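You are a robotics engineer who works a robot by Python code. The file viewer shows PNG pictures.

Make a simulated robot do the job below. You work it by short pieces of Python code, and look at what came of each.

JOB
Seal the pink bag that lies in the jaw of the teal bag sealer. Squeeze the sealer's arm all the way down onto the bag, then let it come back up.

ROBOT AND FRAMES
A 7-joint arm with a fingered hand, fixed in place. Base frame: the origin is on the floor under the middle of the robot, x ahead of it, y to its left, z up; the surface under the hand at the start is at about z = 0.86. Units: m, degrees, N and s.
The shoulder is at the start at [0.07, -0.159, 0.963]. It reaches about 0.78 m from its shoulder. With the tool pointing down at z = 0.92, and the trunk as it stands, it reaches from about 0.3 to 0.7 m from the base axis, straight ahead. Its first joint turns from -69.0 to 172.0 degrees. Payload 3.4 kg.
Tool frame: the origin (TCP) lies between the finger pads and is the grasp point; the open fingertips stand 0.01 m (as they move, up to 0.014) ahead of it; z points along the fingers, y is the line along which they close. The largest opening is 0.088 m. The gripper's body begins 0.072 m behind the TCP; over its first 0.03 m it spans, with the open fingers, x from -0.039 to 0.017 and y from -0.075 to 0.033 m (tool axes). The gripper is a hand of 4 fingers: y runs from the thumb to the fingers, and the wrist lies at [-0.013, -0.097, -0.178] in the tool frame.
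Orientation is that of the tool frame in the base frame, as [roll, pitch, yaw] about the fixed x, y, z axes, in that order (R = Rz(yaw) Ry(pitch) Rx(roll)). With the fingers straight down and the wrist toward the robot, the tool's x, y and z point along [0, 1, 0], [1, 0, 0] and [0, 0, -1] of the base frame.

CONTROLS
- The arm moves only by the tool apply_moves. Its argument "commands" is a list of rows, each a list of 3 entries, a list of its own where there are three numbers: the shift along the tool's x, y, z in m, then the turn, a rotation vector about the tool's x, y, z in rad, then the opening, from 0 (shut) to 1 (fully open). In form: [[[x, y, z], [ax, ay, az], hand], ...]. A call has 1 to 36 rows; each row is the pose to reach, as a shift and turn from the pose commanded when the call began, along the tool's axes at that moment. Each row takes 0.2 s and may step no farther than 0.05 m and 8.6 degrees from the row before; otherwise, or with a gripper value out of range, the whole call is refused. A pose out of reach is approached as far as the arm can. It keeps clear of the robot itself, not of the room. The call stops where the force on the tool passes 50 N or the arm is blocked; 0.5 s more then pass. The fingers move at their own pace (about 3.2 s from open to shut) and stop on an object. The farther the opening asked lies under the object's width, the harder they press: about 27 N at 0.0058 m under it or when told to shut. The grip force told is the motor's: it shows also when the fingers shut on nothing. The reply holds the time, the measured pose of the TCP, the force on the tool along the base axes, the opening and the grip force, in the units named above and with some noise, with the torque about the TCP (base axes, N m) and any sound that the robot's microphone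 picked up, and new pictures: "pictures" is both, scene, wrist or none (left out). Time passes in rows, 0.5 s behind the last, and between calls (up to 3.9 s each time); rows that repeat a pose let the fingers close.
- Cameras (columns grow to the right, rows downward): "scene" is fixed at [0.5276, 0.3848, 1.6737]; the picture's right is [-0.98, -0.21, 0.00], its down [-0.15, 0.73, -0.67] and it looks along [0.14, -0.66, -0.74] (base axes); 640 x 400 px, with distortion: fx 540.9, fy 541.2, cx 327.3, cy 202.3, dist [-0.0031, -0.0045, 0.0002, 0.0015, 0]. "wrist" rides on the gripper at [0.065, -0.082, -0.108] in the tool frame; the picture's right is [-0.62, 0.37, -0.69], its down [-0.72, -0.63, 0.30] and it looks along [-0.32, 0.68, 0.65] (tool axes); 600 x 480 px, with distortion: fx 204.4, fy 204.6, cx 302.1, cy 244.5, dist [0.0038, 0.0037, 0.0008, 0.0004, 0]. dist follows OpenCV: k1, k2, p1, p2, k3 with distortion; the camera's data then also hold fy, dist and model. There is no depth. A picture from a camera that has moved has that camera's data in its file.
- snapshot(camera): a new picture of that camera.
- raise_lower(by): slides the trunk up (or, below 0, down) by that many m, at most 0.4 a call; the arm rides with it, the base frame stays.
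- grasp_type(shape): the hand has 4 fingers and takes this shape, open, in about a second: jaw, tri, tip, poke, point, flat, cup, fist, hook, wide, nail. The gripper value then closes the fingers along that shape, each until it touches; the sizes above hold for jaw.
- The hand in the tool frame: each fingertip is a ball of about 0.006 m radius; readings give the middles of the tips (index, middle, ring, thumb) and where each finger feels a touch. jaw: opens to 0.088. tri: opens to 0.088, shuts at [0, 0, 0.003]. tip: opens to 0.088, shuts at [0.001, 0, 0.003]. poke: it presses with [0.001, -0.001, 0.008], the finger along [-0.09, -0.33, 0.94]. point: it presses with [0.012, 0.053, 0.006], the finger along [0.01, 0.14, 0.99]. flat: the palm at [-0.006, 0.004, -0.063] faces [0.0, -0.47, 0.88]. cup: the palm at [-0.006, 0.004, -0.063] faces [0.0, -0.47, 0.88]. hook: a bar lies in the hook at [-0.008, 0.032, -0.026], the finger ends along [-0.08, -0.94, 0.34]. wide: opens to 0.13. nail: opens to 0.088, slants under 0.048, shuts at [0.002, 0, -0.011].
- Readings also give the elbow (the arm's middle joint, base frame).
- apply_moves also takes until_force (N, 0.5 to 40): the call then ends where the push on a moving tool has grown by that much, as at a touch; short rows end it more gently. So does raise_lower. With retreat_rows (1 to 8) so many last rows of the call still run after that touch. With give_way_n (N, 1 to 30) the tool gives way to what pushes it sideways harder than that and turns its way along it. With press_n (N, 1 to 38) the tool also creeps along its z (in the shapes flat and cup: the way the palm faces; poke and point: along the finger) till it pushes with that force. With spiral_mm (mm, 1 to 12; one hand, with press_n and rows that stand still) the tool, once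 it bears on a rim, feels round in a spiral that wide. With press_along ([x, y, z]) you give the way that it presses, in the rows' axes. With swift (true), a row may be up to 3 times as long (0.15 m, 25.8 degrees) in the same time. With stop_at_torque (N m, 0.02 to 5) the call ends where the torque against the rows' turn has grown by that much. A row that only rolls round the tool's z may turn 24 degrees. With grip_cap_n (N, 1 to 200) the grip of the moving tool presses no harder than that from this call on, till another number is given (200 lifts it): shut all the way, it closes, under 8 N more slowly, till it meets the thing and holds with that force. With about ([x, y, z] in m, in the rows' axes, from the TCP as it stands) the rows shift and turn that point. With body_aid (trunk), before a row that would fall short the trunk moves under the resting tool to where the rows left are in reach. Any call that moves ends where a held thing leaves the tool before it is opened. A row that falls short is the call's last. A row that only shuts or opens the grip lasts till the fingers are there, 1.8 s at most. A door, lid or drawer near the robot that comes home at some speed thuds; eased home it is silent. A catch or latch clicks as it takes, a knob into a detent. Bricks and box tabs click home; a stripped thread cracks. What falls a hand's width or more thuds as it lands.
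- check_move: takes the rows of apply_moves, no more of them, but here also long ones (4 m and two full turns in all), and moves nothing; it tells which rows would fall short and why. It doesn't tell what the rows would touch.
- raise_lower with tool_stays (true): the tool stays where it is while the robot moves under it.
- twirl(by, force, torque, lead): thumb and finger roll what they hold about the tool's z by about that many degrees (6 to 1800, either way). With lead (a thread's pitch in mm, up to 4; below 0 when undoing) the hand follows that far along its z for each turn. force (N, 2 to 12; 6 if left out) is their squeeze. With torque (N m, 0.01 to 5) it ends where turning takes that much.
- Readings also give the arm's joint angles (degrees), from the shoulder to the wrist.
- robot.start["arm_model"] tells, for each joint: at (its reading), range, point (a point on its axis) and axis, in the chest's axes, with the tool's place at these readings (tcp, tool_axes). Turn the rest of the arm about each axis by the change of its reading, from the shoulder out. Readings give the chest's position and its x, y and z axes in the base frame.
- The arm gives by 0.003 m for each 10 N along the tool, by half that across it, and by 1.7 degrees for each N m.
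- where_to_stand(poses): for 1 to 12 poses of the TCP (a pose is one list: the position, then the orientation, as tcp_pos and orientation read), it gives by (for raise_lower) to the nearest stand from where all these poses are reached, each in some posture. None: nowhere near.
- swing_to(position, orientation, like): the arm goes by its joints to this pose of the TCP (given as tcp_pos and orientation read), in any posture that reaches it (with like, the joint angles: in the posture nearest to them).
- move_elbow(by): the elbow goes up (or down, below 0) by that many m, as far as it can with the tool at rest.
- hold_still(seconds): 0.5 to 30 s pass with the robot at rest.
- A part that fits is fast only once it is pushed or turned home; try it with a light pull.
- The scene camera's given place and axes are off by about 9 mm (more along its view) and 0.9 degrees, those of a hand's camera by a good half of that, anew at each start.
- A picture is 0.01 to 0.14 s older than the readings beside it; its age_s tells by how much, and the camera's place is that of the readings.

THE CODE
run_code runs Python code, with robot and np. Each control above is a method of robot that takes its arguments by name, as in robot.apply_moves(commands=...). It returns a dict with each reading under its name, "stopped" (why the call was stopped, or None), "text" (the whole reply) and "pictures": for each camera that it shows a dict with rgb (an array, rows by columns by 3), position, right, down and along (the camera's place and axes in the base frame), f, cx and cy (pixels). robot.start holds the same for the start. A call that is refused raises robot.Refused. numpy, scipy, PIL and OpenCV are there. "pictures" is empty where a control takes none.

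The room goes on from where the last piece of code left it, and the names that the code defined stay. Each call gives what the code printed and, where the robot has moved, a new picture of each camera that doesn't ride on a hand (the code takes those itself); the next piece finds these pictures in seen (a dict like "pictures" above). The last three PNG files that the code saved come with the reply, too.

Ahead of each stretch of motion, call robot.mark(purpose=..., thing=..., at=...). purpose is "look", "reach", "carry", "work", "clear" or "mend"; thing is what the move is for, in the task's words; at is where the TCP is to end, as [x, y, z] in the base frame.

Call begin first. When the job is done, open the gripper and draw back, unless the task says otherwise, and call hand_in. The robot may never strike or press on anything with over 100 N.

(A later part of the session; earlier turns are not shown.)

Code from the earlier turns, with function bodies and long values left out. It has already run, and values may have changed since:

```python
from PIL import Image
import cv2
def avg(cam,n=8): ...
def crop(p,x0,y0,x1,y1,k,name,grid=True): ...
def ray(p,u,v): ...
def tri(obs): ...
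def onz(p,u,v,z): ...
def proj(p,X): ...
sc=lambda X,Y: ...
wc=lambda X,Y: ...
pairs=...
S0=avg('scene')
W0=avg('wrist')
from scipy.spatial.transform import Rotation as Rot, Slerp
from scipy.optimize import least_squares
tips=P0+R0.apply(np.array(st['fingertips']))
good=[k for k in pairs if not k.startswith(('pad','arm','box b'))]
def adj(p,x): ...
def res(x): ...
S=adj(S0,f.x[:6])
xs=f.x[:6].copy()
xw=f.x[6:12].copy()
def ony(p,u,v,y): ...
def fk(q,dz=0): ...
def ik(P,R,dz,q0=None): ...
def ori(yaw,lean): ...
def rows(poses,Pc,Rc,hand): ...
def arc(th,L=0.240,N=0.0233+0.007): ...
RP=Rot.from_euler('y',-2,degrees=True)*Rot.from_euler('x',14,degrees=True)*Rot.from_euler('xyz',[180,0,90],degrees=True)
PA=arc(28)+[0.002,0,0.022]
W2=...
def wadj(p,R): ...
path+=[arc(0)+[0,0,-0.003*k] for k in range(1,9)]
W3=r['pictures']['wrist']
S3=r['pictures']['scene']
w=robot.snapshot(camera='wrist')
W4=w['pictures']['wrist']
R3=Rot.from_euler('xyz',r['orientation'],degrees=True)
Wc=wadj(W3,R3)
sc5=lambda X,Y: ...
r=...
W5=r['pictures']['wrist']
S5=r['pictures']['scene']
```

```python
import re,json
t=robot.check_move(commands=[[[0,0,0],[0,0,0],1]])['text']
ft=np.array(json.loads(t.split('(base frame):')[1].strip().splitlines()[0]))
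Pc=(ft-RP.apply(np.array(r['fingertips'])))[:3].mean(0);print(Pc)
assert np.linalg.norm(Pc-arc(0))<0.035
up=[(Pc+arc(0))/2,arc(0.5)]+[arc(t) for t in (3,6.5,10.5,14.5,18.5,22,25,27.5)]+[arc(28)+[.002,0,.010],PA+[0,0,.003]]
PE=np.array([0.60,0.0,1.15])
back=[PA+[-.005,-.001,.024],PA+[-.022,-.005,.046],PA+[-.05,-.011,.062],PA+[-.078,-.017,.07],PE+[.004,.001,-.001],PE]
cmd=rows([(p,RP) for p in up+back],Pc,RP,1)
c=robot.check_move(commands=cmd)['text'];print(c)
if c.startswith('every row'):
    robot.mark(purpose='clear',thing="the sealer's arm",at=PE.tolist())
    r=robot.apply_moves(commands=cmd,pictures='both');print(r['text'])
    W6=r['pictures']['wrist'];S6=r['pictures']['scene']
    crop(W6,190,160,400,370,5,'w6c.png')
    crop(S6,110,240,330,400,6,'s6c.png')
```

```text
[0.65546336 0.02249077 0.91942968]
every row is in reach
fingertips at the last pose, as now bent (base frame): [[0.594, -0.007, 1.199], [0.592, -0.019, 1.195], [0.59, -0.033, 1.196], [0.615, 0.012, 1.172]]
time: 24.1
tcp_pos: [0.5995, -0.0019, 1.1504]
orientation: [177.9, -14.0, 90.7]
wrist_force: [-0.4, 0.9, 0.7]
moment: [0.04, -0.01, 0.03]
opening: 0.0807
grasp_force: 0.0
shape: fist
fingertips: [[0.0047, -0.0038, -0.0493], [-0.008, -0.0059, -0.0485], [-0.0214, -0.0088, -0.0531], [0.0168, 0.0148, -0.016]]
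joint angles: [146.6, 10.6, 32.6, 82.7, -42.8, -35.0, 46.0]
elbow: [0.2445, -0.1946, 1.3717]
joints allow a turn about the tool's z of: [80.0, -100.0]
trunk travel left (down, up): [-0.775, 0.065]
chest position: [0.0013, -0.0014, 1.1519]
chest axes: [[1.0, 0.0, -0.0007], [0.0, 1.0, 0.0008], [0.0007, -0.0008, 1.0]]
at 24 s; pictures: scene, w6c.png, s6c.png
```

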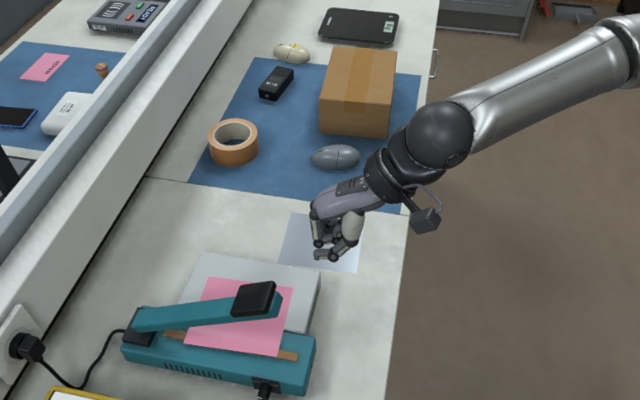

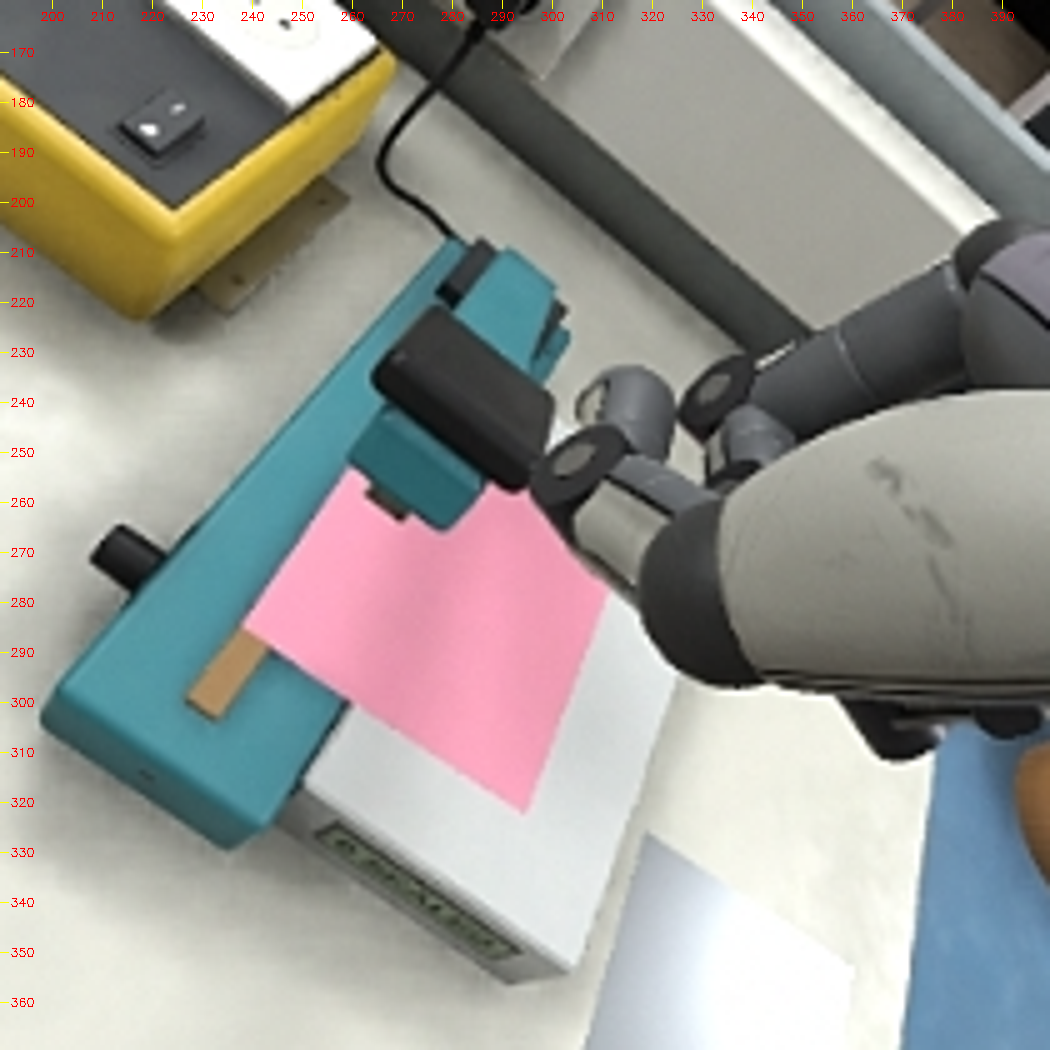

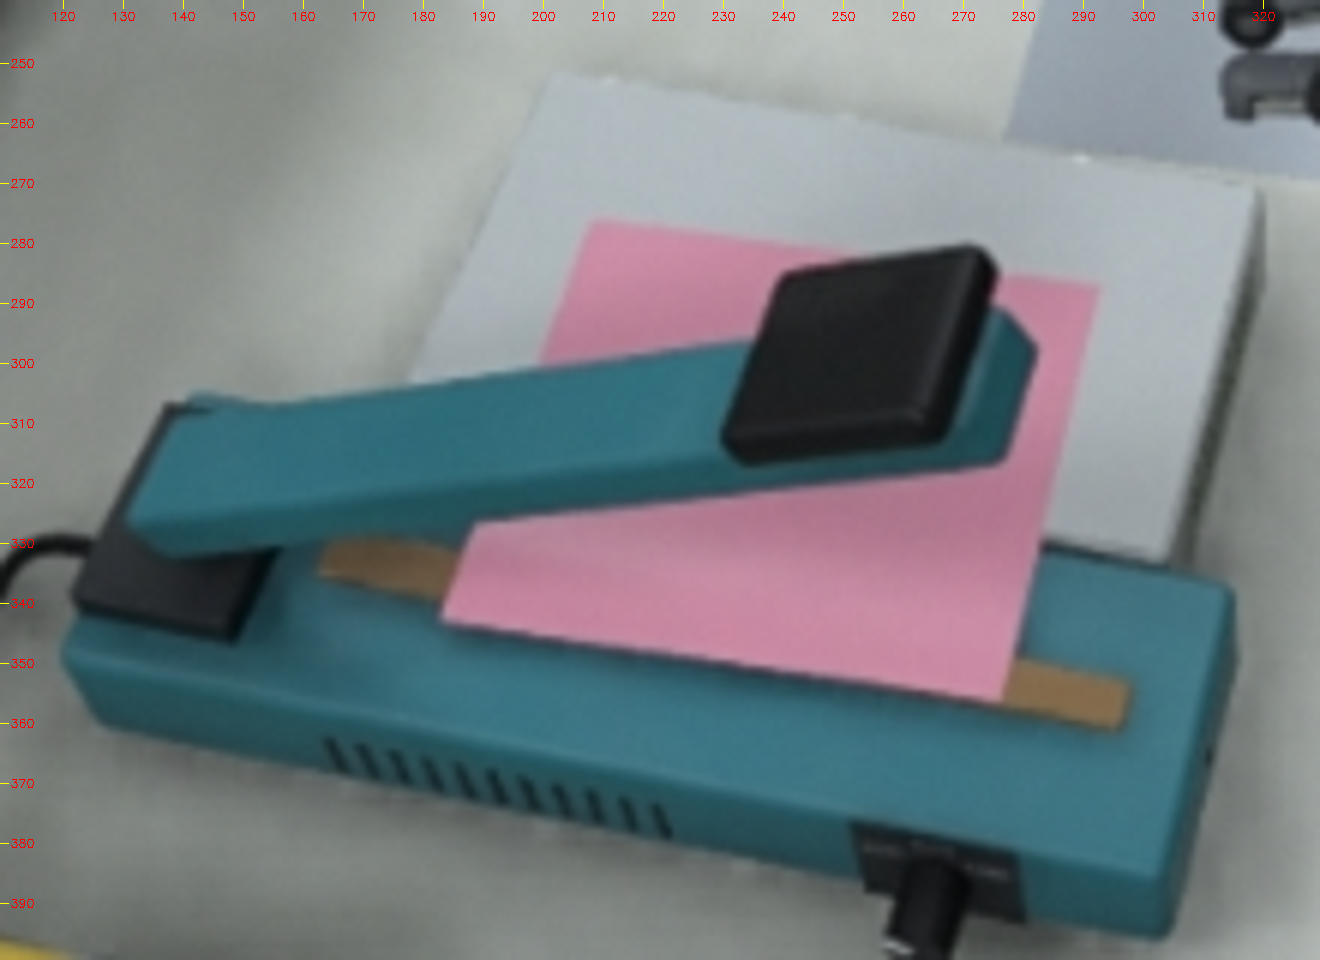

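```python
W7=avg('wrist',10)
def rect(p,q):
    M=cv2.getPerspectiveTransform(np.float32(q),np.float32([[50,50],[750,50],[750,190],[50,190]]))
    return cv2.warpPerspective(p['rgb'],M,(800,240),flags=cv2.INTER_CUBIC)
f7=lambda X,Y:(190+X/5-.5,160+Y/5-.5);f5=lambda X,Y:(200+X/5-.5,210+Y/5-.5)
a=rect(W7,[f7(334,819),f7(524,950),f7(502,959),f7(314,834)])
b=rect(W5,[f5(680,674),f5(1030,927),f5(952,931),f5(598,697)])
c=rect(W0,[wc(428,767),wc(630,950),wc(611,973),wc(408,795)])
Image.fromarray(np.vstack([a,b,c])).save('disp.png')
crop(W7,240,310,310,365,14,'w7c.png',False)
```

```text
at 24 s; pictures: disp.png, w7c.png
```

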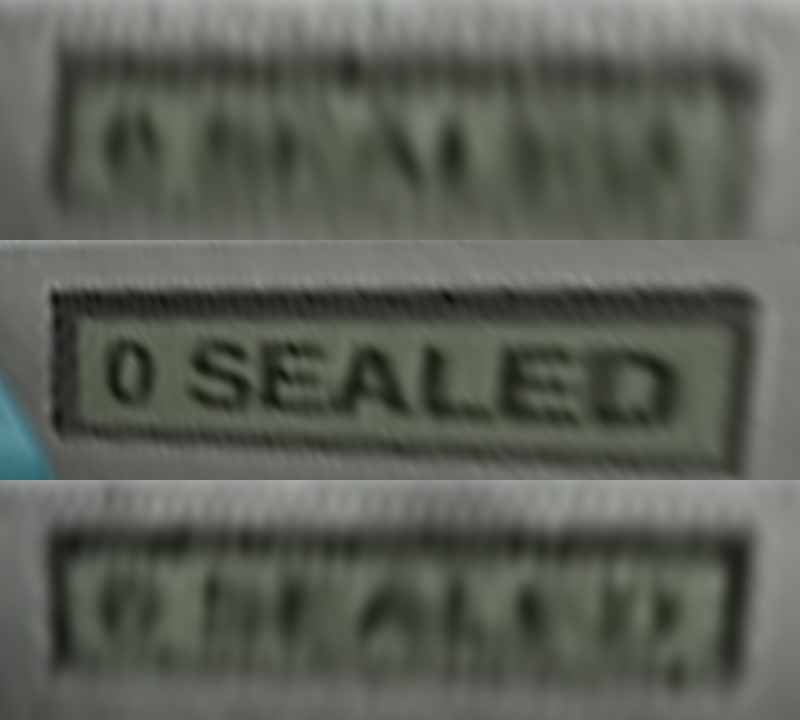

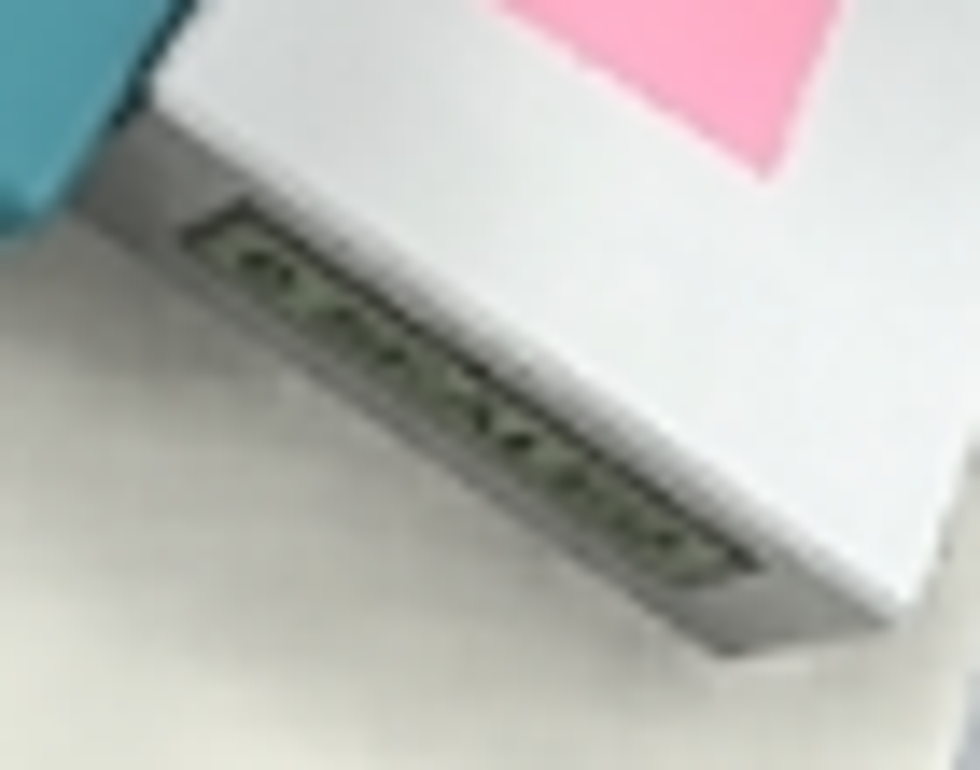

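```python
def shift(a,b,box):
    x0,y0,x1,y1=box
    A=cv2.cvtColor(a['rgb'],cv2.COLOR_RGB2GRAY).astype(np.float32)[y0:y1,x0:x1];B=cv2.cvtColor(b['rgb'],cv2.COLOR_RGB2GRAY).astype(np.float32)[y0:y1,x0:x1]
    M=np.eye(2,3,dtype=np.float32);cc,M=cv2.findTransformECC(A,B,M,cv2.MOTION_TRANSLATION,(3,100,1e-6),None,1);return M[:,2].round(3),round(cc,4)
print('pad',shift(S3,S5,(245,320,271,362)),'bag',shift(S3,S5,(195,268,230,295)),'knob',shift(S3,S5,(245,372,285,399)))
crop(W2,245,275,325,350,13,'a.png');crop(W7,250,215,310,275,16,'b.png');crop(W0,150,90,215,145,16,'c.png')
```

```text
pad (array([ 0.011, -0.007], dtype=float32), 0.9995) bag (array([-0.042,  0.071], dtype=float32), 0.9852) knob (array([0.019, 0.002], dtype=float32), 0.9988)
at 24 s; pictures: a.png, b.png, c.png
```

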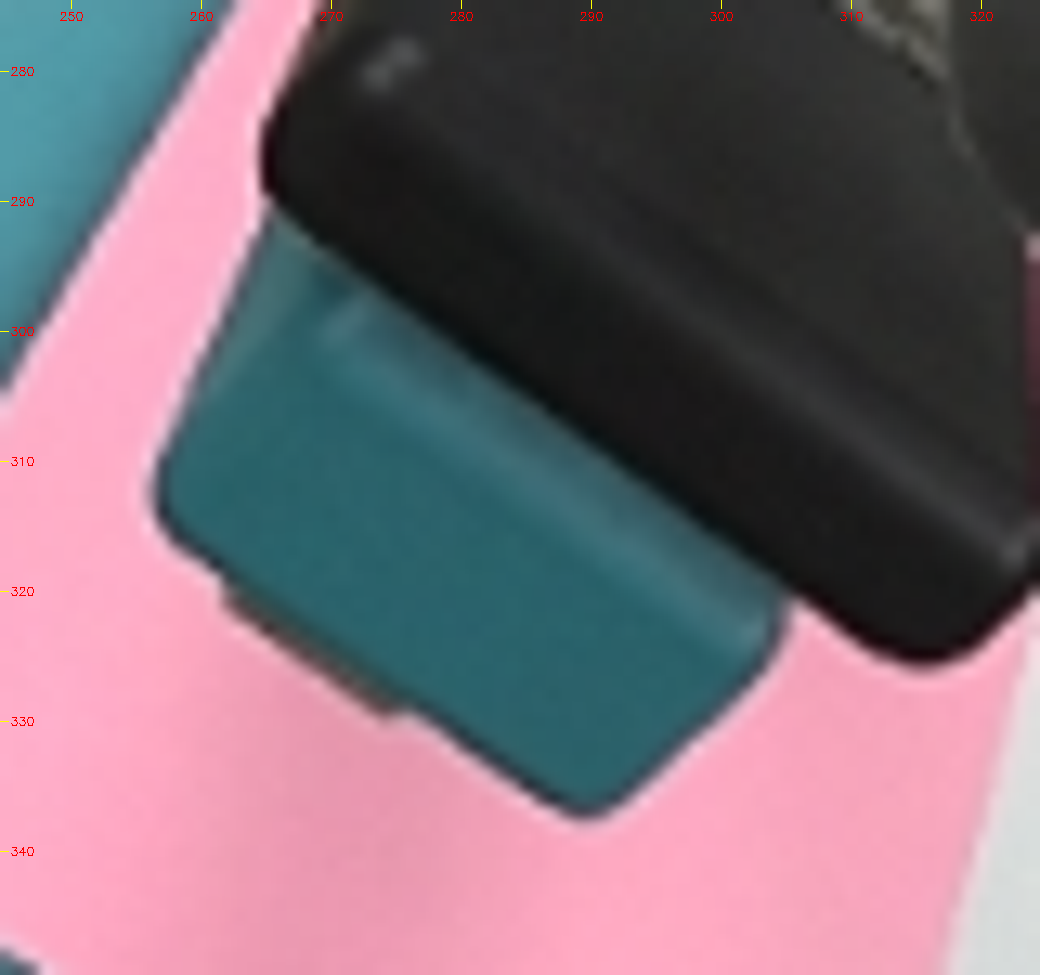

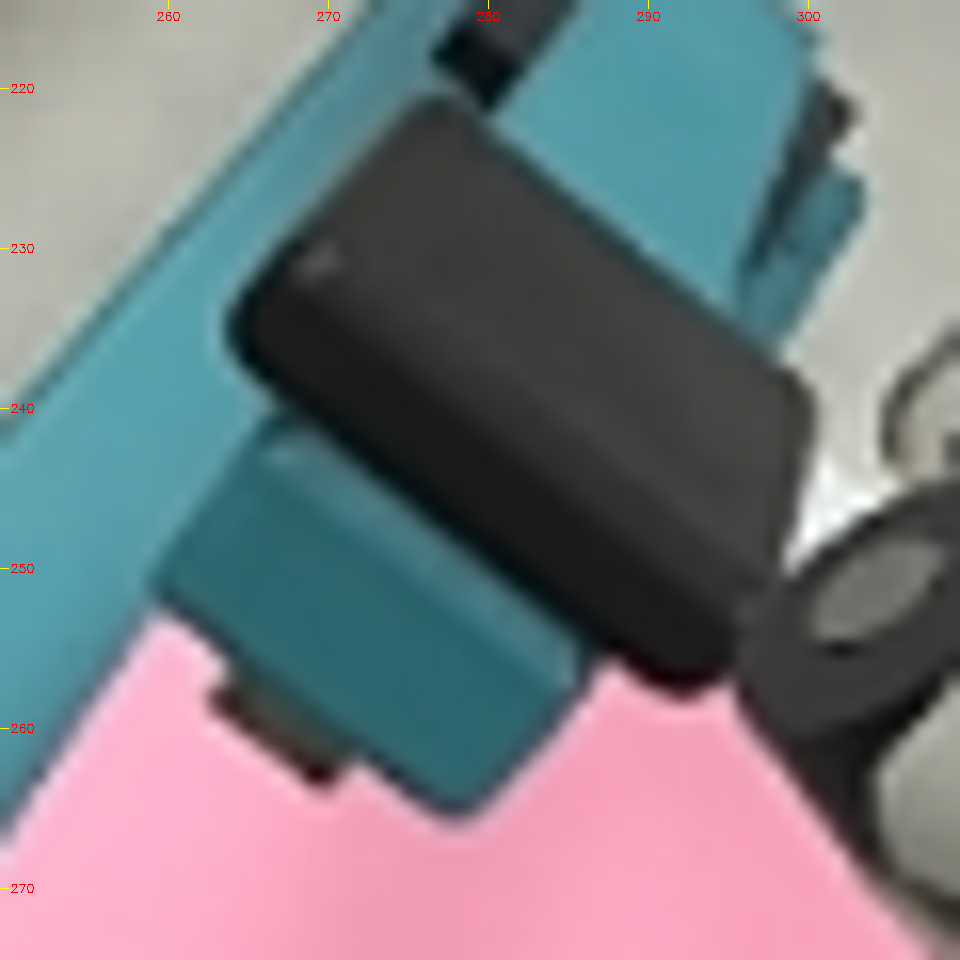

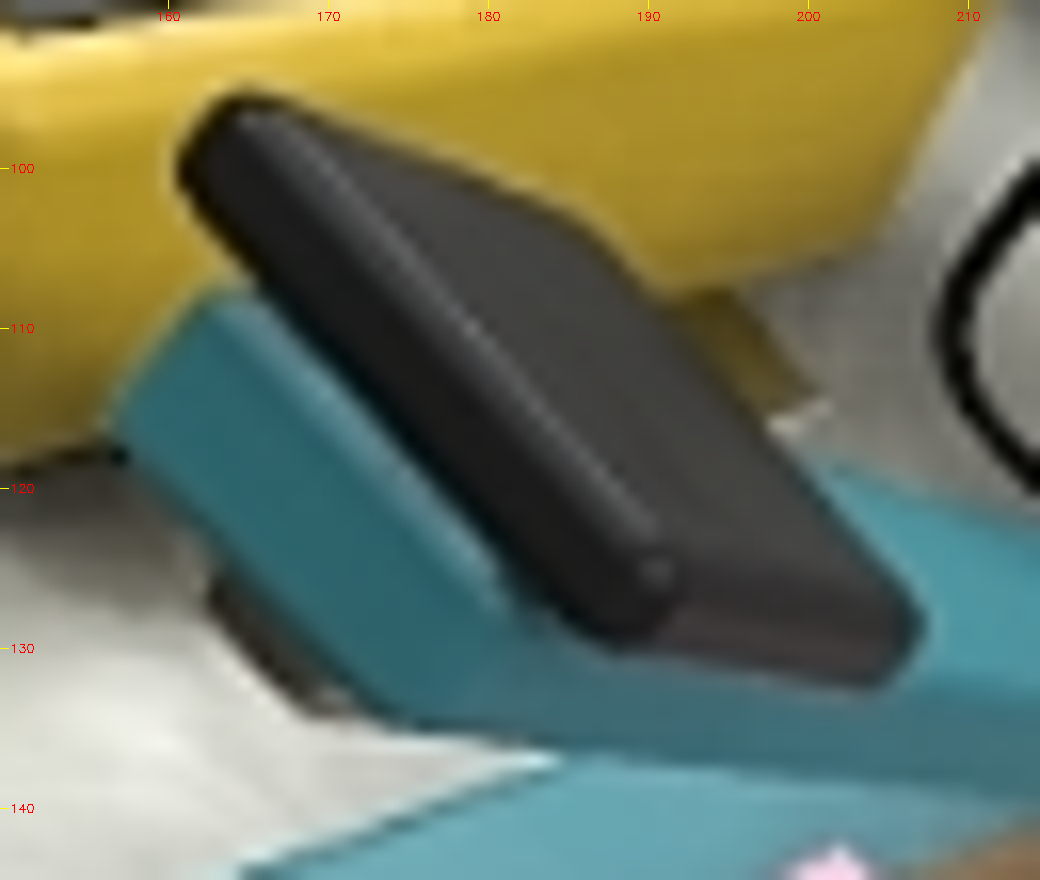

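```python
fa=lambda X,Y:(245+X/13-.5,275+Y/13-.5);fb=lambda X,Y:(250+X/16-.5,215+Y/16-.5);fc=lambda X,Y:(150+X/16-.5,90+Y/16-.5)
fo=lambda X,Y:(150+X/4-.5,200+Y/4-.5)
cams={'S':S0,'0':W0,'2':W2,'7':W7,'4':W4,'5':W5}
def camR(p): return Rot.from_matrix(np.array([p['right'],p['down'],p['along']]).T)
obs={k:{'S':pairs[k][0],'0':pairs[k][1]} for k in good}
def add(k,**kw): obs.setdefault(k,{}).update({a[1:]:b for a,b in kw.items()})
add('bag near-left',c2=fo(308,546),c7=f7(243,625))
add('bag near-right',c2=fo(634,740),c7=f7(526,815),c4=f5(970,659),c5=f5(980,648))
add('tray near-right',c2=fo(692,939),c7=f7(571,970),c4=f5(1123,970),c5=f5(1138,961))
add('strip near-left',c2=fo(235,652),c7=f7(186,699));add('strip near-right',c2=fo(274,675),c7=f7(216,719))
add('sheet d',c2=fo(748,702),c7=f7(648,831))
add('rub L',c0=fc(206,602),c2=fa(221,602),c7=fb(205,703));add('rub R',c0=fc(311,718),c2=fa(388,719),c7=fb(322,790))
add('tip BL',c0=fc(104,418),c2=fa(151,515),c7=fb(146,595));add('tip BR',c0=fc(405,730),c2=fa(586,824),c7=fb(458,827))
keys=list(obs)
def mk(x):
    C={'S':adj(S0,x[:6])}
    for i,k in enumerate('02745'):
        D=camR(cams[k])*camR(W0).inv();e=x[12+6*i:18+6*i]
        C[k]=adj(cams[k],np.r_[D.apply(x[6:9]),D.apply(x[9:12])]+e)
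    return C
def res2(x):
    C=mk(x);X=x[43:].reshape(-1,3)
    r=[x[:3]/.007,x[3:6]/np.radians(.6),x[6:9]/.004,x[9:12]/np.radians(.35),x[12:42]/np.tile([.001]*3+[.004]*3,5)]
    for k,Xi in zip(keys,X):
        for c,uv in obs[k].items(): r.append((proj(C[c],Xi)[0]-uv)/.4)
        if k.startswith(('sheet','mat')): r.append([(Xi[2]-x[42])/.001])
    r+=[(proj(C['S'],tips[[0,3]])-[[386.8,114],[462.6,120.7]]).ravel()/1.0,(proj(C['0'],tips)-[[320,233.5],[328.7,245],[340.5,254],[270.5,347]]).ravel()/1.5]
    return np.concatenate(r)
x0=np.r_[xs,xw,np.zeros(30),.86];C=mk(x0)
x0=np.r_[x0,np.concatenate([tri([(C[c],*uv) for c,uv in obs[k].items()])[0] for k in keys])]
g=least_squares(res2,x0,x_scale=.01);print(g.cost,g.x[42]);C=mk(g.x);XX=dict(zip(keys,g.x[43:].reshape(-1,3)))
for k in keys: print(k,XX[k].round(4))
print('closed tip BR',ony(C['4'],*f5(514,543),XX['tip BR'][1]),ony(C['5'],*f5(526,530),XX['tip BR'][1]))
print('closed tip BL',ony(C['4'],*f5(360,438),XX['tip BL'][1]),ony(C['5'],*f5(368,414),XX['tip BL'][1]))
print('far bottom open',ony(C['S'],*sc(168,559),XX['tip BL'][1]),'tip',ony(C['S'],*sc(1004,464),XX['tip BL'][1]))
crop(W5,265,275,335,325,16,'a.png');crop(S5,125,315,305,370,8,'b.png');crop(avg('scene'),240,365,295,400,20,'c.png')
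```

```text
19.835401858529764 0.8657045735761146
bag near-left [0.6788 0.0236 0.9151]
bag far-left [0.8267 0.0315 0.9158]
bag far-right [ 0.8322 -0.097   0.9142]
bag near-right [ 0.6851 -0.1054  0.9129]
tray near-right [ 0.6485 -0.1471  0.9117]
tray far-right [ 0.8621 -0.1452  0.914 ]
tray near-left [ 0.6471 -0.0259  0.912 ]
strip near-left [0.6472 0.0239 0.9127]
strip near-right [0.6473 0.0113 0.9139]
sheet a [ 0.7425 -0.3098  0.8657]
sheet b [ 0.5953 -0.3174  0.8662]
sheet c [ 0.5894 -0.1899  0.8655]
sheet d [ 0.7371 -0.1827  0.8659]
mat far [ 0.9817 -0.3487  0.8657]
mat near [ 0.5271 -0.3508  0.8652]
box a [ 0.5835 -0.5752  0.8659]
box c [ 0.749  -0.7807  0.9621]
rub L [0.669  0.0236 1.0375]
rub R [0.6687 0.0113 1.0382]
tip BL [0.6648 0.0329 1.0511]
tip BR [0.6654 0.0019 1.0504]
closed tip BR [0.64040065 0.00185521 0.92160522] [0.63869317 0.00185521 0.92389203]
closed tip BL [0.63449737 0.03294756 0.93047145] [0.63455071 0.03294756 0.93096156]
far bottom open [0.89944314 0.03294756 0.92453072] tip [0.66538402 0.03294756 1.05016093]
at 24 s; pictures: a.png, b.png, c.png
```

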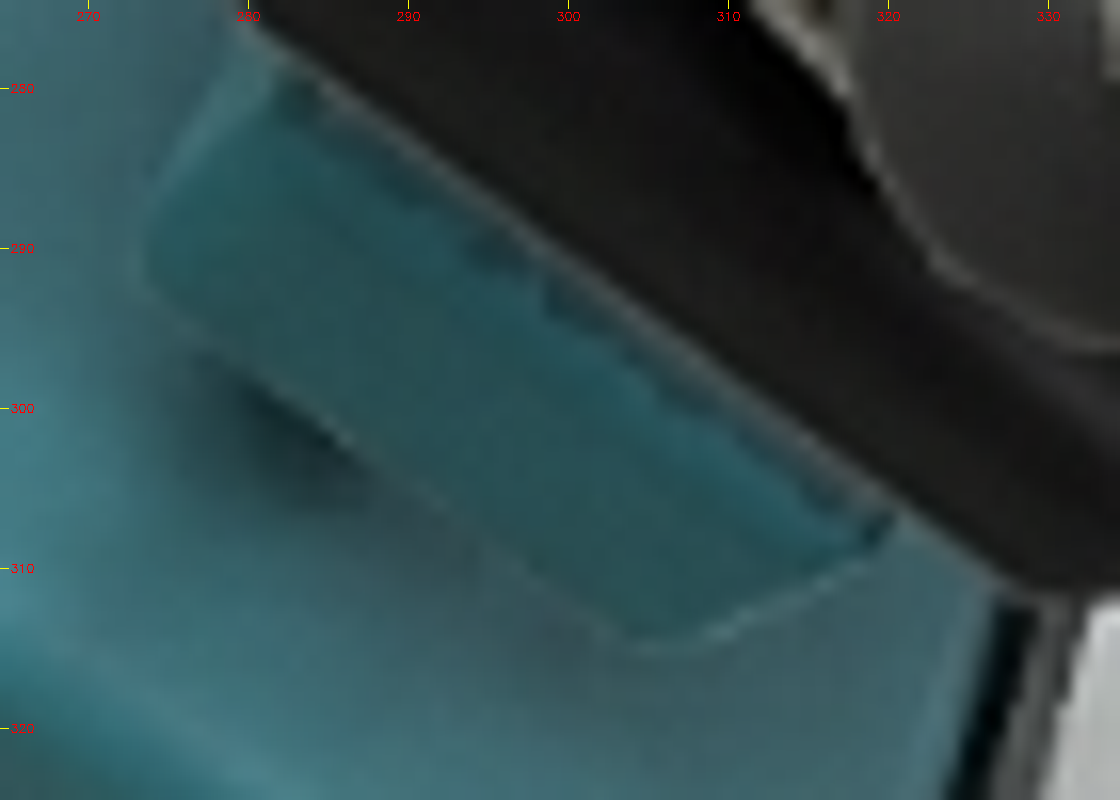

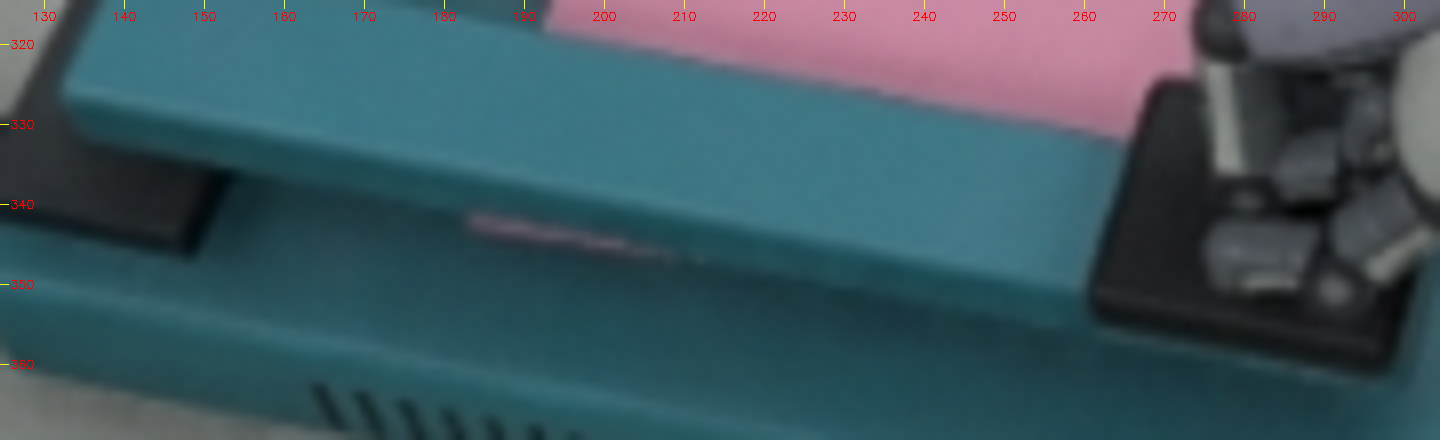

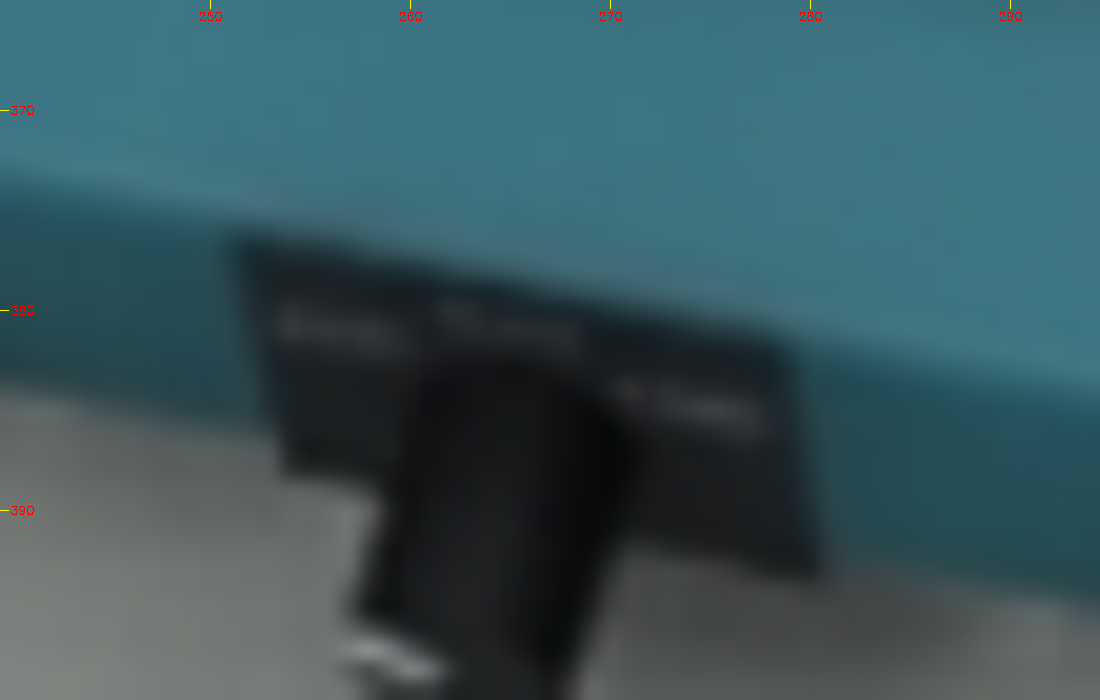

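```python
H=np.array([0.899,0.0088,0.934])
arc2=lambda t:arc(t,L=0.249)
PB=arc2(28)+[0.003,0,0.02]
c1=PE+[0.04,0.005,0];c2=PB+[0,0,0.05]
go=[(1-t)**3*PE+3*(1-t)**2*t*c1+3*(1-t)*t*t*c2+t**3*PB for t in (.07,.24,.46,.68,.86,1)]
go+=[arc2(28)+[.001,0,.008]]+[arc2(t) for t in (27.5,25,21.5,17.5,13.5,9.5,6,3.3,1.5,0.3,-0.5)]
cmd=rows([(p,RP) for p in go],PE,RP,1)
c=robot.check_move(commands=cmd)['text'];print(c)
assert c.startswith('every row')
robot.mark(purpose='mend',thing="the sealer's arm",at=arc2(0).tolist())
r=robot.apply_moves(commands=cmd);print(r['text'])
if r['stopped'] is None:
    robot.mark(purpose='work',thing="the sealer's arm",at=(arc2(0)-[0,0,.005]).tolist())
    r=robot.apply_moves(commands=[[[0,0,0],[0,0,0],1]]*14,press_n=38,press_along=RP.inv().apply([0,0,-1]).tolist(),pictures='both');print(r['text'])
    W8=r['pictures']['wrist'];S8=r['pictures']['scene']
    crop(W8,200,200,440,420,5,'w8c.png');crop(S8,110,220,370,400,5,'s8c.png')
    print('pad',shift(S5,S8,(245,320,271,362)))
```

```text
every row is in reach
fingertips at the last pose, as now bent (base frame): [[0.639, 0.006, 0.991], [0.638, -0.007, 0.987], [0.636, -0.021, 0.989], [0.659, 0.025, 0.963]]
time: 28.2
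tcp_pos: [0.6449, 0.0144, 0.9447]
orientation: [177.7, -14.1, 90.8]
wrist_force: [1.0, 0.9, 2.9]
moment: [0.03, -0.01, 0.01]
opening: 0.0807
grasp_force: 0.2
shape: fist
fingertips: [[0.0047, -0.0038, -0.0493], [-0.008, -0.0059, -0.0485], [-0.0214, -0.0088, -0.0531], [0.0167, 0.0157, -0.0176]]
touch: [-, -, -, [0.013, 0.0134, -0.0104]]
joint angles: [122.7, -3.8, 17.8, 75.5, -46.5, -9.5, 55.9]
elbow: [0.3212, -0.1327, 1.278]
joints allow a turn about the tool's z of: [70.0, -80.0]
trunk travel left (down, up): [-0.775, 0.065]
chest position: [0.0014, -0.0011, 1.1519]
chest axes: [[1.0, 0.0, -0.0008], [0.0, 1.0, 0.0005], [0.0008, -0.0005, 1.0]]
heard: thud
time: 31.2
tcp_pos: [0.6438, 0.014, 0.9397]
orientation: [175.8, -15.3, 91.2]
wrist_force: [-7.4, -0.4, 37.5]
mean force: [-5.58, -2.21, 29.74]
moment: [0.38, -0.25, -0.03]
opening: 0.0807
grasp_force: 0.0
shape: fist
fingertips: [[0.0047, -0.0038, -0.0493], [-0.008, -0.0059, -0.0485], [-0.0214, -0.0088, -0.0531], [0.0159, 0.018, -0.019]]
touch: [-, -, -, [0.0122, -0.002, -0.0163]]
joint angles: [121.2, -5.0, 15.6, 74.8, -45.8, -5.7, 57.0]
elbow: [0.3209, -0.1264, 1.2723]
joints allow a turn about the tool's z of: [30.0, -80.0]
trunk travel left (down, up): [-0.775, 0.065]
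chest position: [-0.0076, -0.001, 1.1519]
chest axes: [[1.0, 0.0001, 0.0069], [-0.0001, 1.0, 0.001], [-0.0069, -0.001, 1.0]]
pad (array([-0.015, -0.018], dtype=float32), 0.9988)
at 31 s; pictures: scene, w8c.png, s8c.png
```

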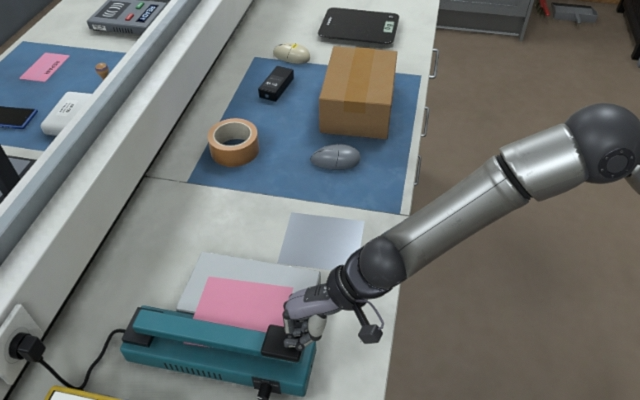

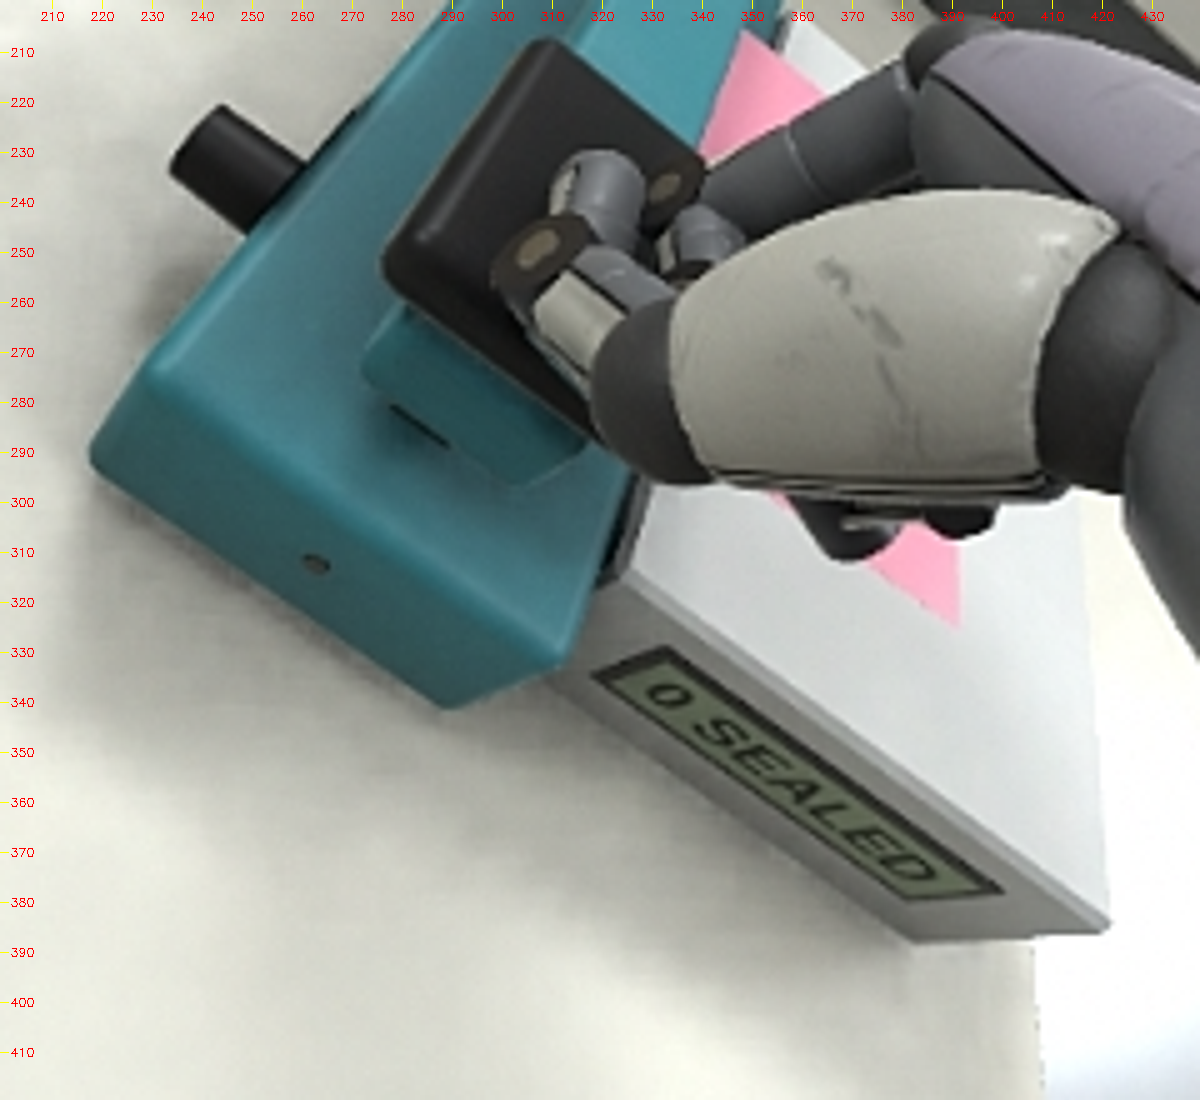

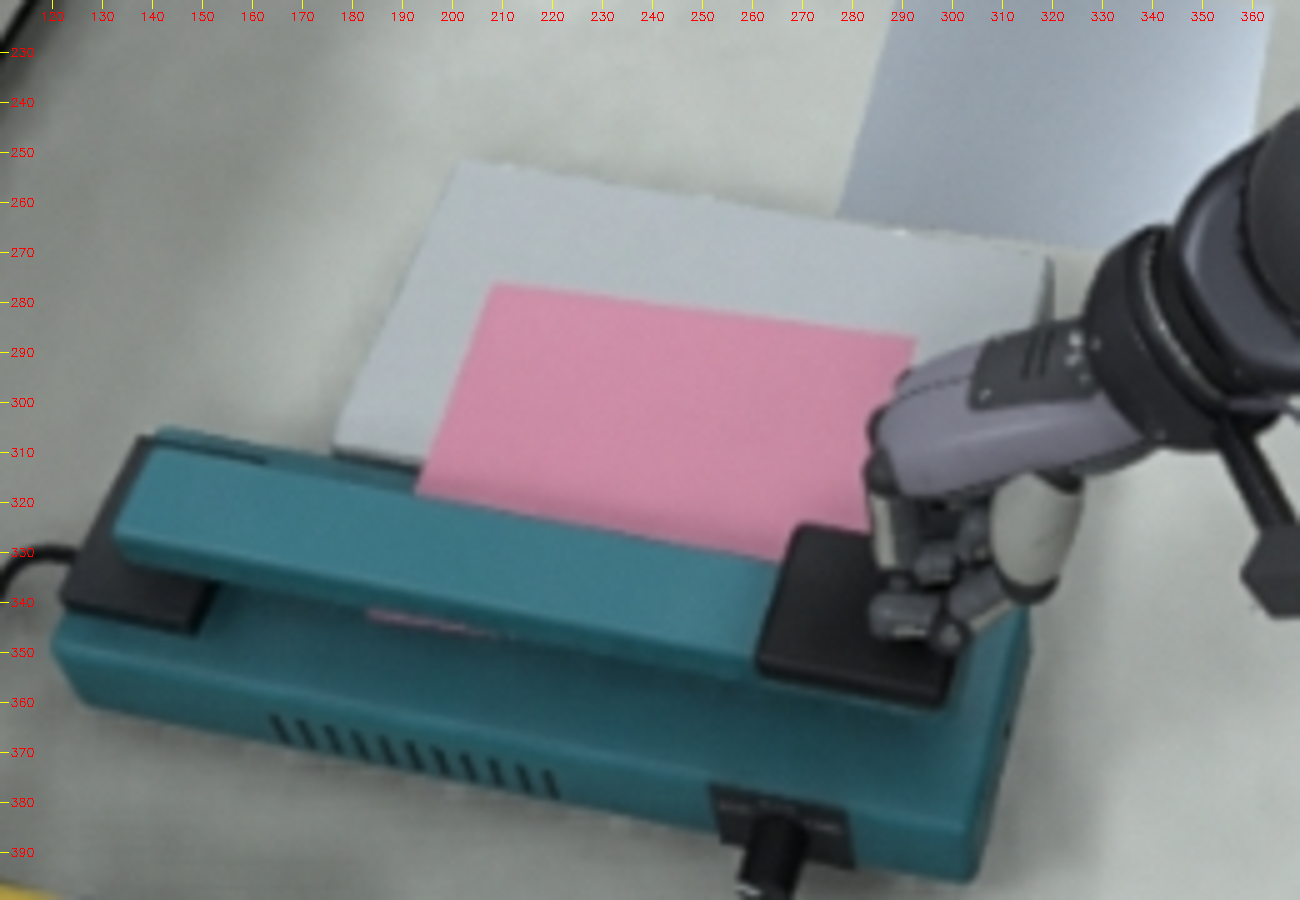

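```python
ims=[]
for i in range(3):
    r=robot.hold_still(seconds=2.0);print(r['time'],r['wrist_force'],r['tcp_pos'],[l for l in r['text'].splitlines() if 'heard' in l or 'stopp' in l])
    w=robot.snapshot(camera='wrist')['pictures']['wrist'];ims.append(w['rgb'][260:400,210:430])
    d=np.abs(w['rgb'][328:348,322:345].astype(float)-W8['rgb'][328:348,322:345]).max();print(d)
    if 'heard' in r['text']: break
Image.fromarray(np.vstack(ims)).resize((660,420*len(ims)),Image.BICUBIC).save('hold.png')
```

```text
33.2 [-5.0, -1.4, 38.9] [0.6445, 0.0139, 0.9409] []
95.0
35.2 [-2.2, -0.4, 39.7] [0.6442, 0.0155, 0.9426] []
89.0
37.2 [-2.5, -1.6, 38.5] [0.6444, 0.0152, 0.9422] []
94.0
at 37 s; pictures: scene, hold.png
```

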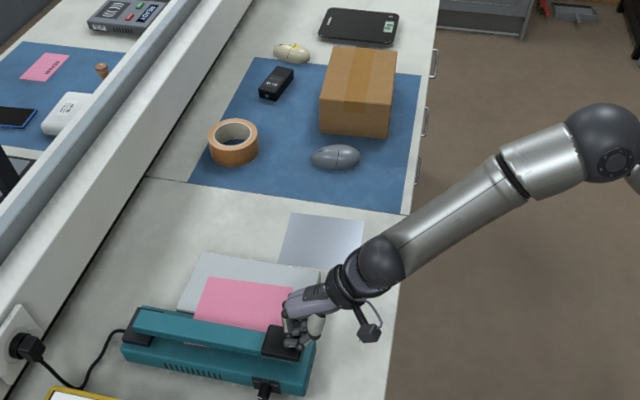

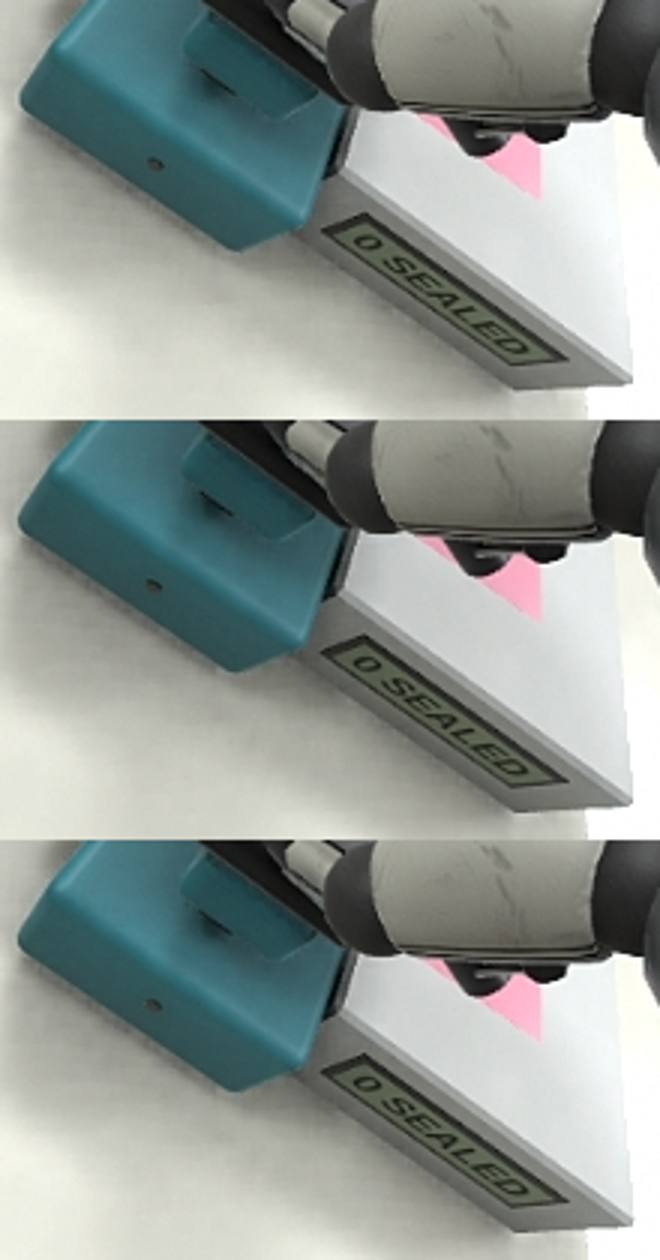

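```python
def cmdpos(r):
    t=robot.check_move(commands=[[[0,0,0],[0,0,0],1]])['text']
    ft=np.array(json.loads(t.split('(base frame):')[1].strip().splitlines()[0]))
    return (ft-RP.apply(np.array(r['fingertips'])))[:3].mean(0)
Pc=cmdpos(r);print(Pc);assert np.linalg.norm(Pc-arc2(0))<0.05
up=[Pc+(arc2(0.5)-Pc)*k for k in (.3,.65,1)]+[arc2(t) for t in (3.5,7,10.5,14.5,18.5,22,25,27.5)]+[arc2(28)+[.002,0,.010],PB+[0,0,.003]]
PF=np.array([0.55,-0.10,1.08]);b0=up[-1];c1=b0+[0,0,.055];c2=PF+[.05,.04,.04]
back=[(1-t)**3*b0+3*(1-t)**2*t*c1+3*(1-t)*t*t*c2+t**3*PF for t in (.13,.28,.44,.6,.76,.89,.97,1)]
print(np.round(back,3))
Wp=dict(W7);Wp['position']=W7['position']+PF-PE;print(proj(Wp,np.array([[.648,-.05,.89],[.648,-.12,.89]])))
cmd=rows([(p,RP) for p in up+back],Pc,RP,1)
c=robot.check_move(commands=cmd)['text'];print(c)
if c.startswith('every row'):
    robot.mark(purpose='clear',thing="the sealer's arm",at=PF.tolist())
    r=robot.apply_moves(commands=cmd,pictures='both');print(r['text'])
    W9=avg('wrist',4);S9=avg('scene',8)
    crop(W9,150,140,360,350,5,'w9c.png')
    d=np.clip(128+4*(S9['rgb'].astype(float)-S0['rgb']),0,255).astype(np.uint8)
    crop({'rgb':d},110,240,330,400,5,'diff.png')
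```

```text
[0.6447967  0.01349077 0.91542968]
[[ 0.688  0.009  1.099]
 [ 0.673 -0.002  1.111]
 [ 0.65  -0.021  1.116]
 [ 0.622 -0.043  1.113]
 [ 0.591 -0.067  1.104]
 [ 0.568 -0.086  1.092]
 [ 0.555 -0.096  1.084]
 [ 0.55  -0.1    1.08 ]]
[[235.17785779 260.94462154]
 [268.47321422 285.76849686]]
every row is in reach
fingertips at the last pose, as now bent (base frame): [[0.544, -0.107, 1.129], [0.543, -0.12, 1.125], [0.54, -0.133, 1.127], [0.564, -0.089, 1.102]]
time: 41.9
tcp_pos: [0.5485, -0.0995, 1.0789]
orientation: [177.9, -14.1, 90.6]
wrist_force: [-0.9, 0.1, 0.1]
moment: [0.01, 0.0, 0.01]
opening: 0.0807
grasp_force: 0.0
shape: fist
fingertips: [[0.0047, -0.0038, -0.0493], [-0.008, -0.0059, -0.0485], [-0.0214, -0.0088, -0.0531], [0.0163, 0.0149, -0.0156]]
joint angles: [155.7, 21.1, 16.9, 106.8, -48.7, -17.8, 44.9]
elbow: [0.2028, -0.2538, 1.382]
joints allow a turn about the tool's z of: [140.0, -140.0]
trunk travel left (down, up): [-0.775, 0.065]
chest position: [-0.0, -0.0016, 1.1511]
chest axes: [[1.0, 0.0, -0.0005], [0.0, 1.0, 0.0011], [0.0005, -0.0011, 1.0]]
at 42 s; pictures: scene, w9c.png, diff.png
```

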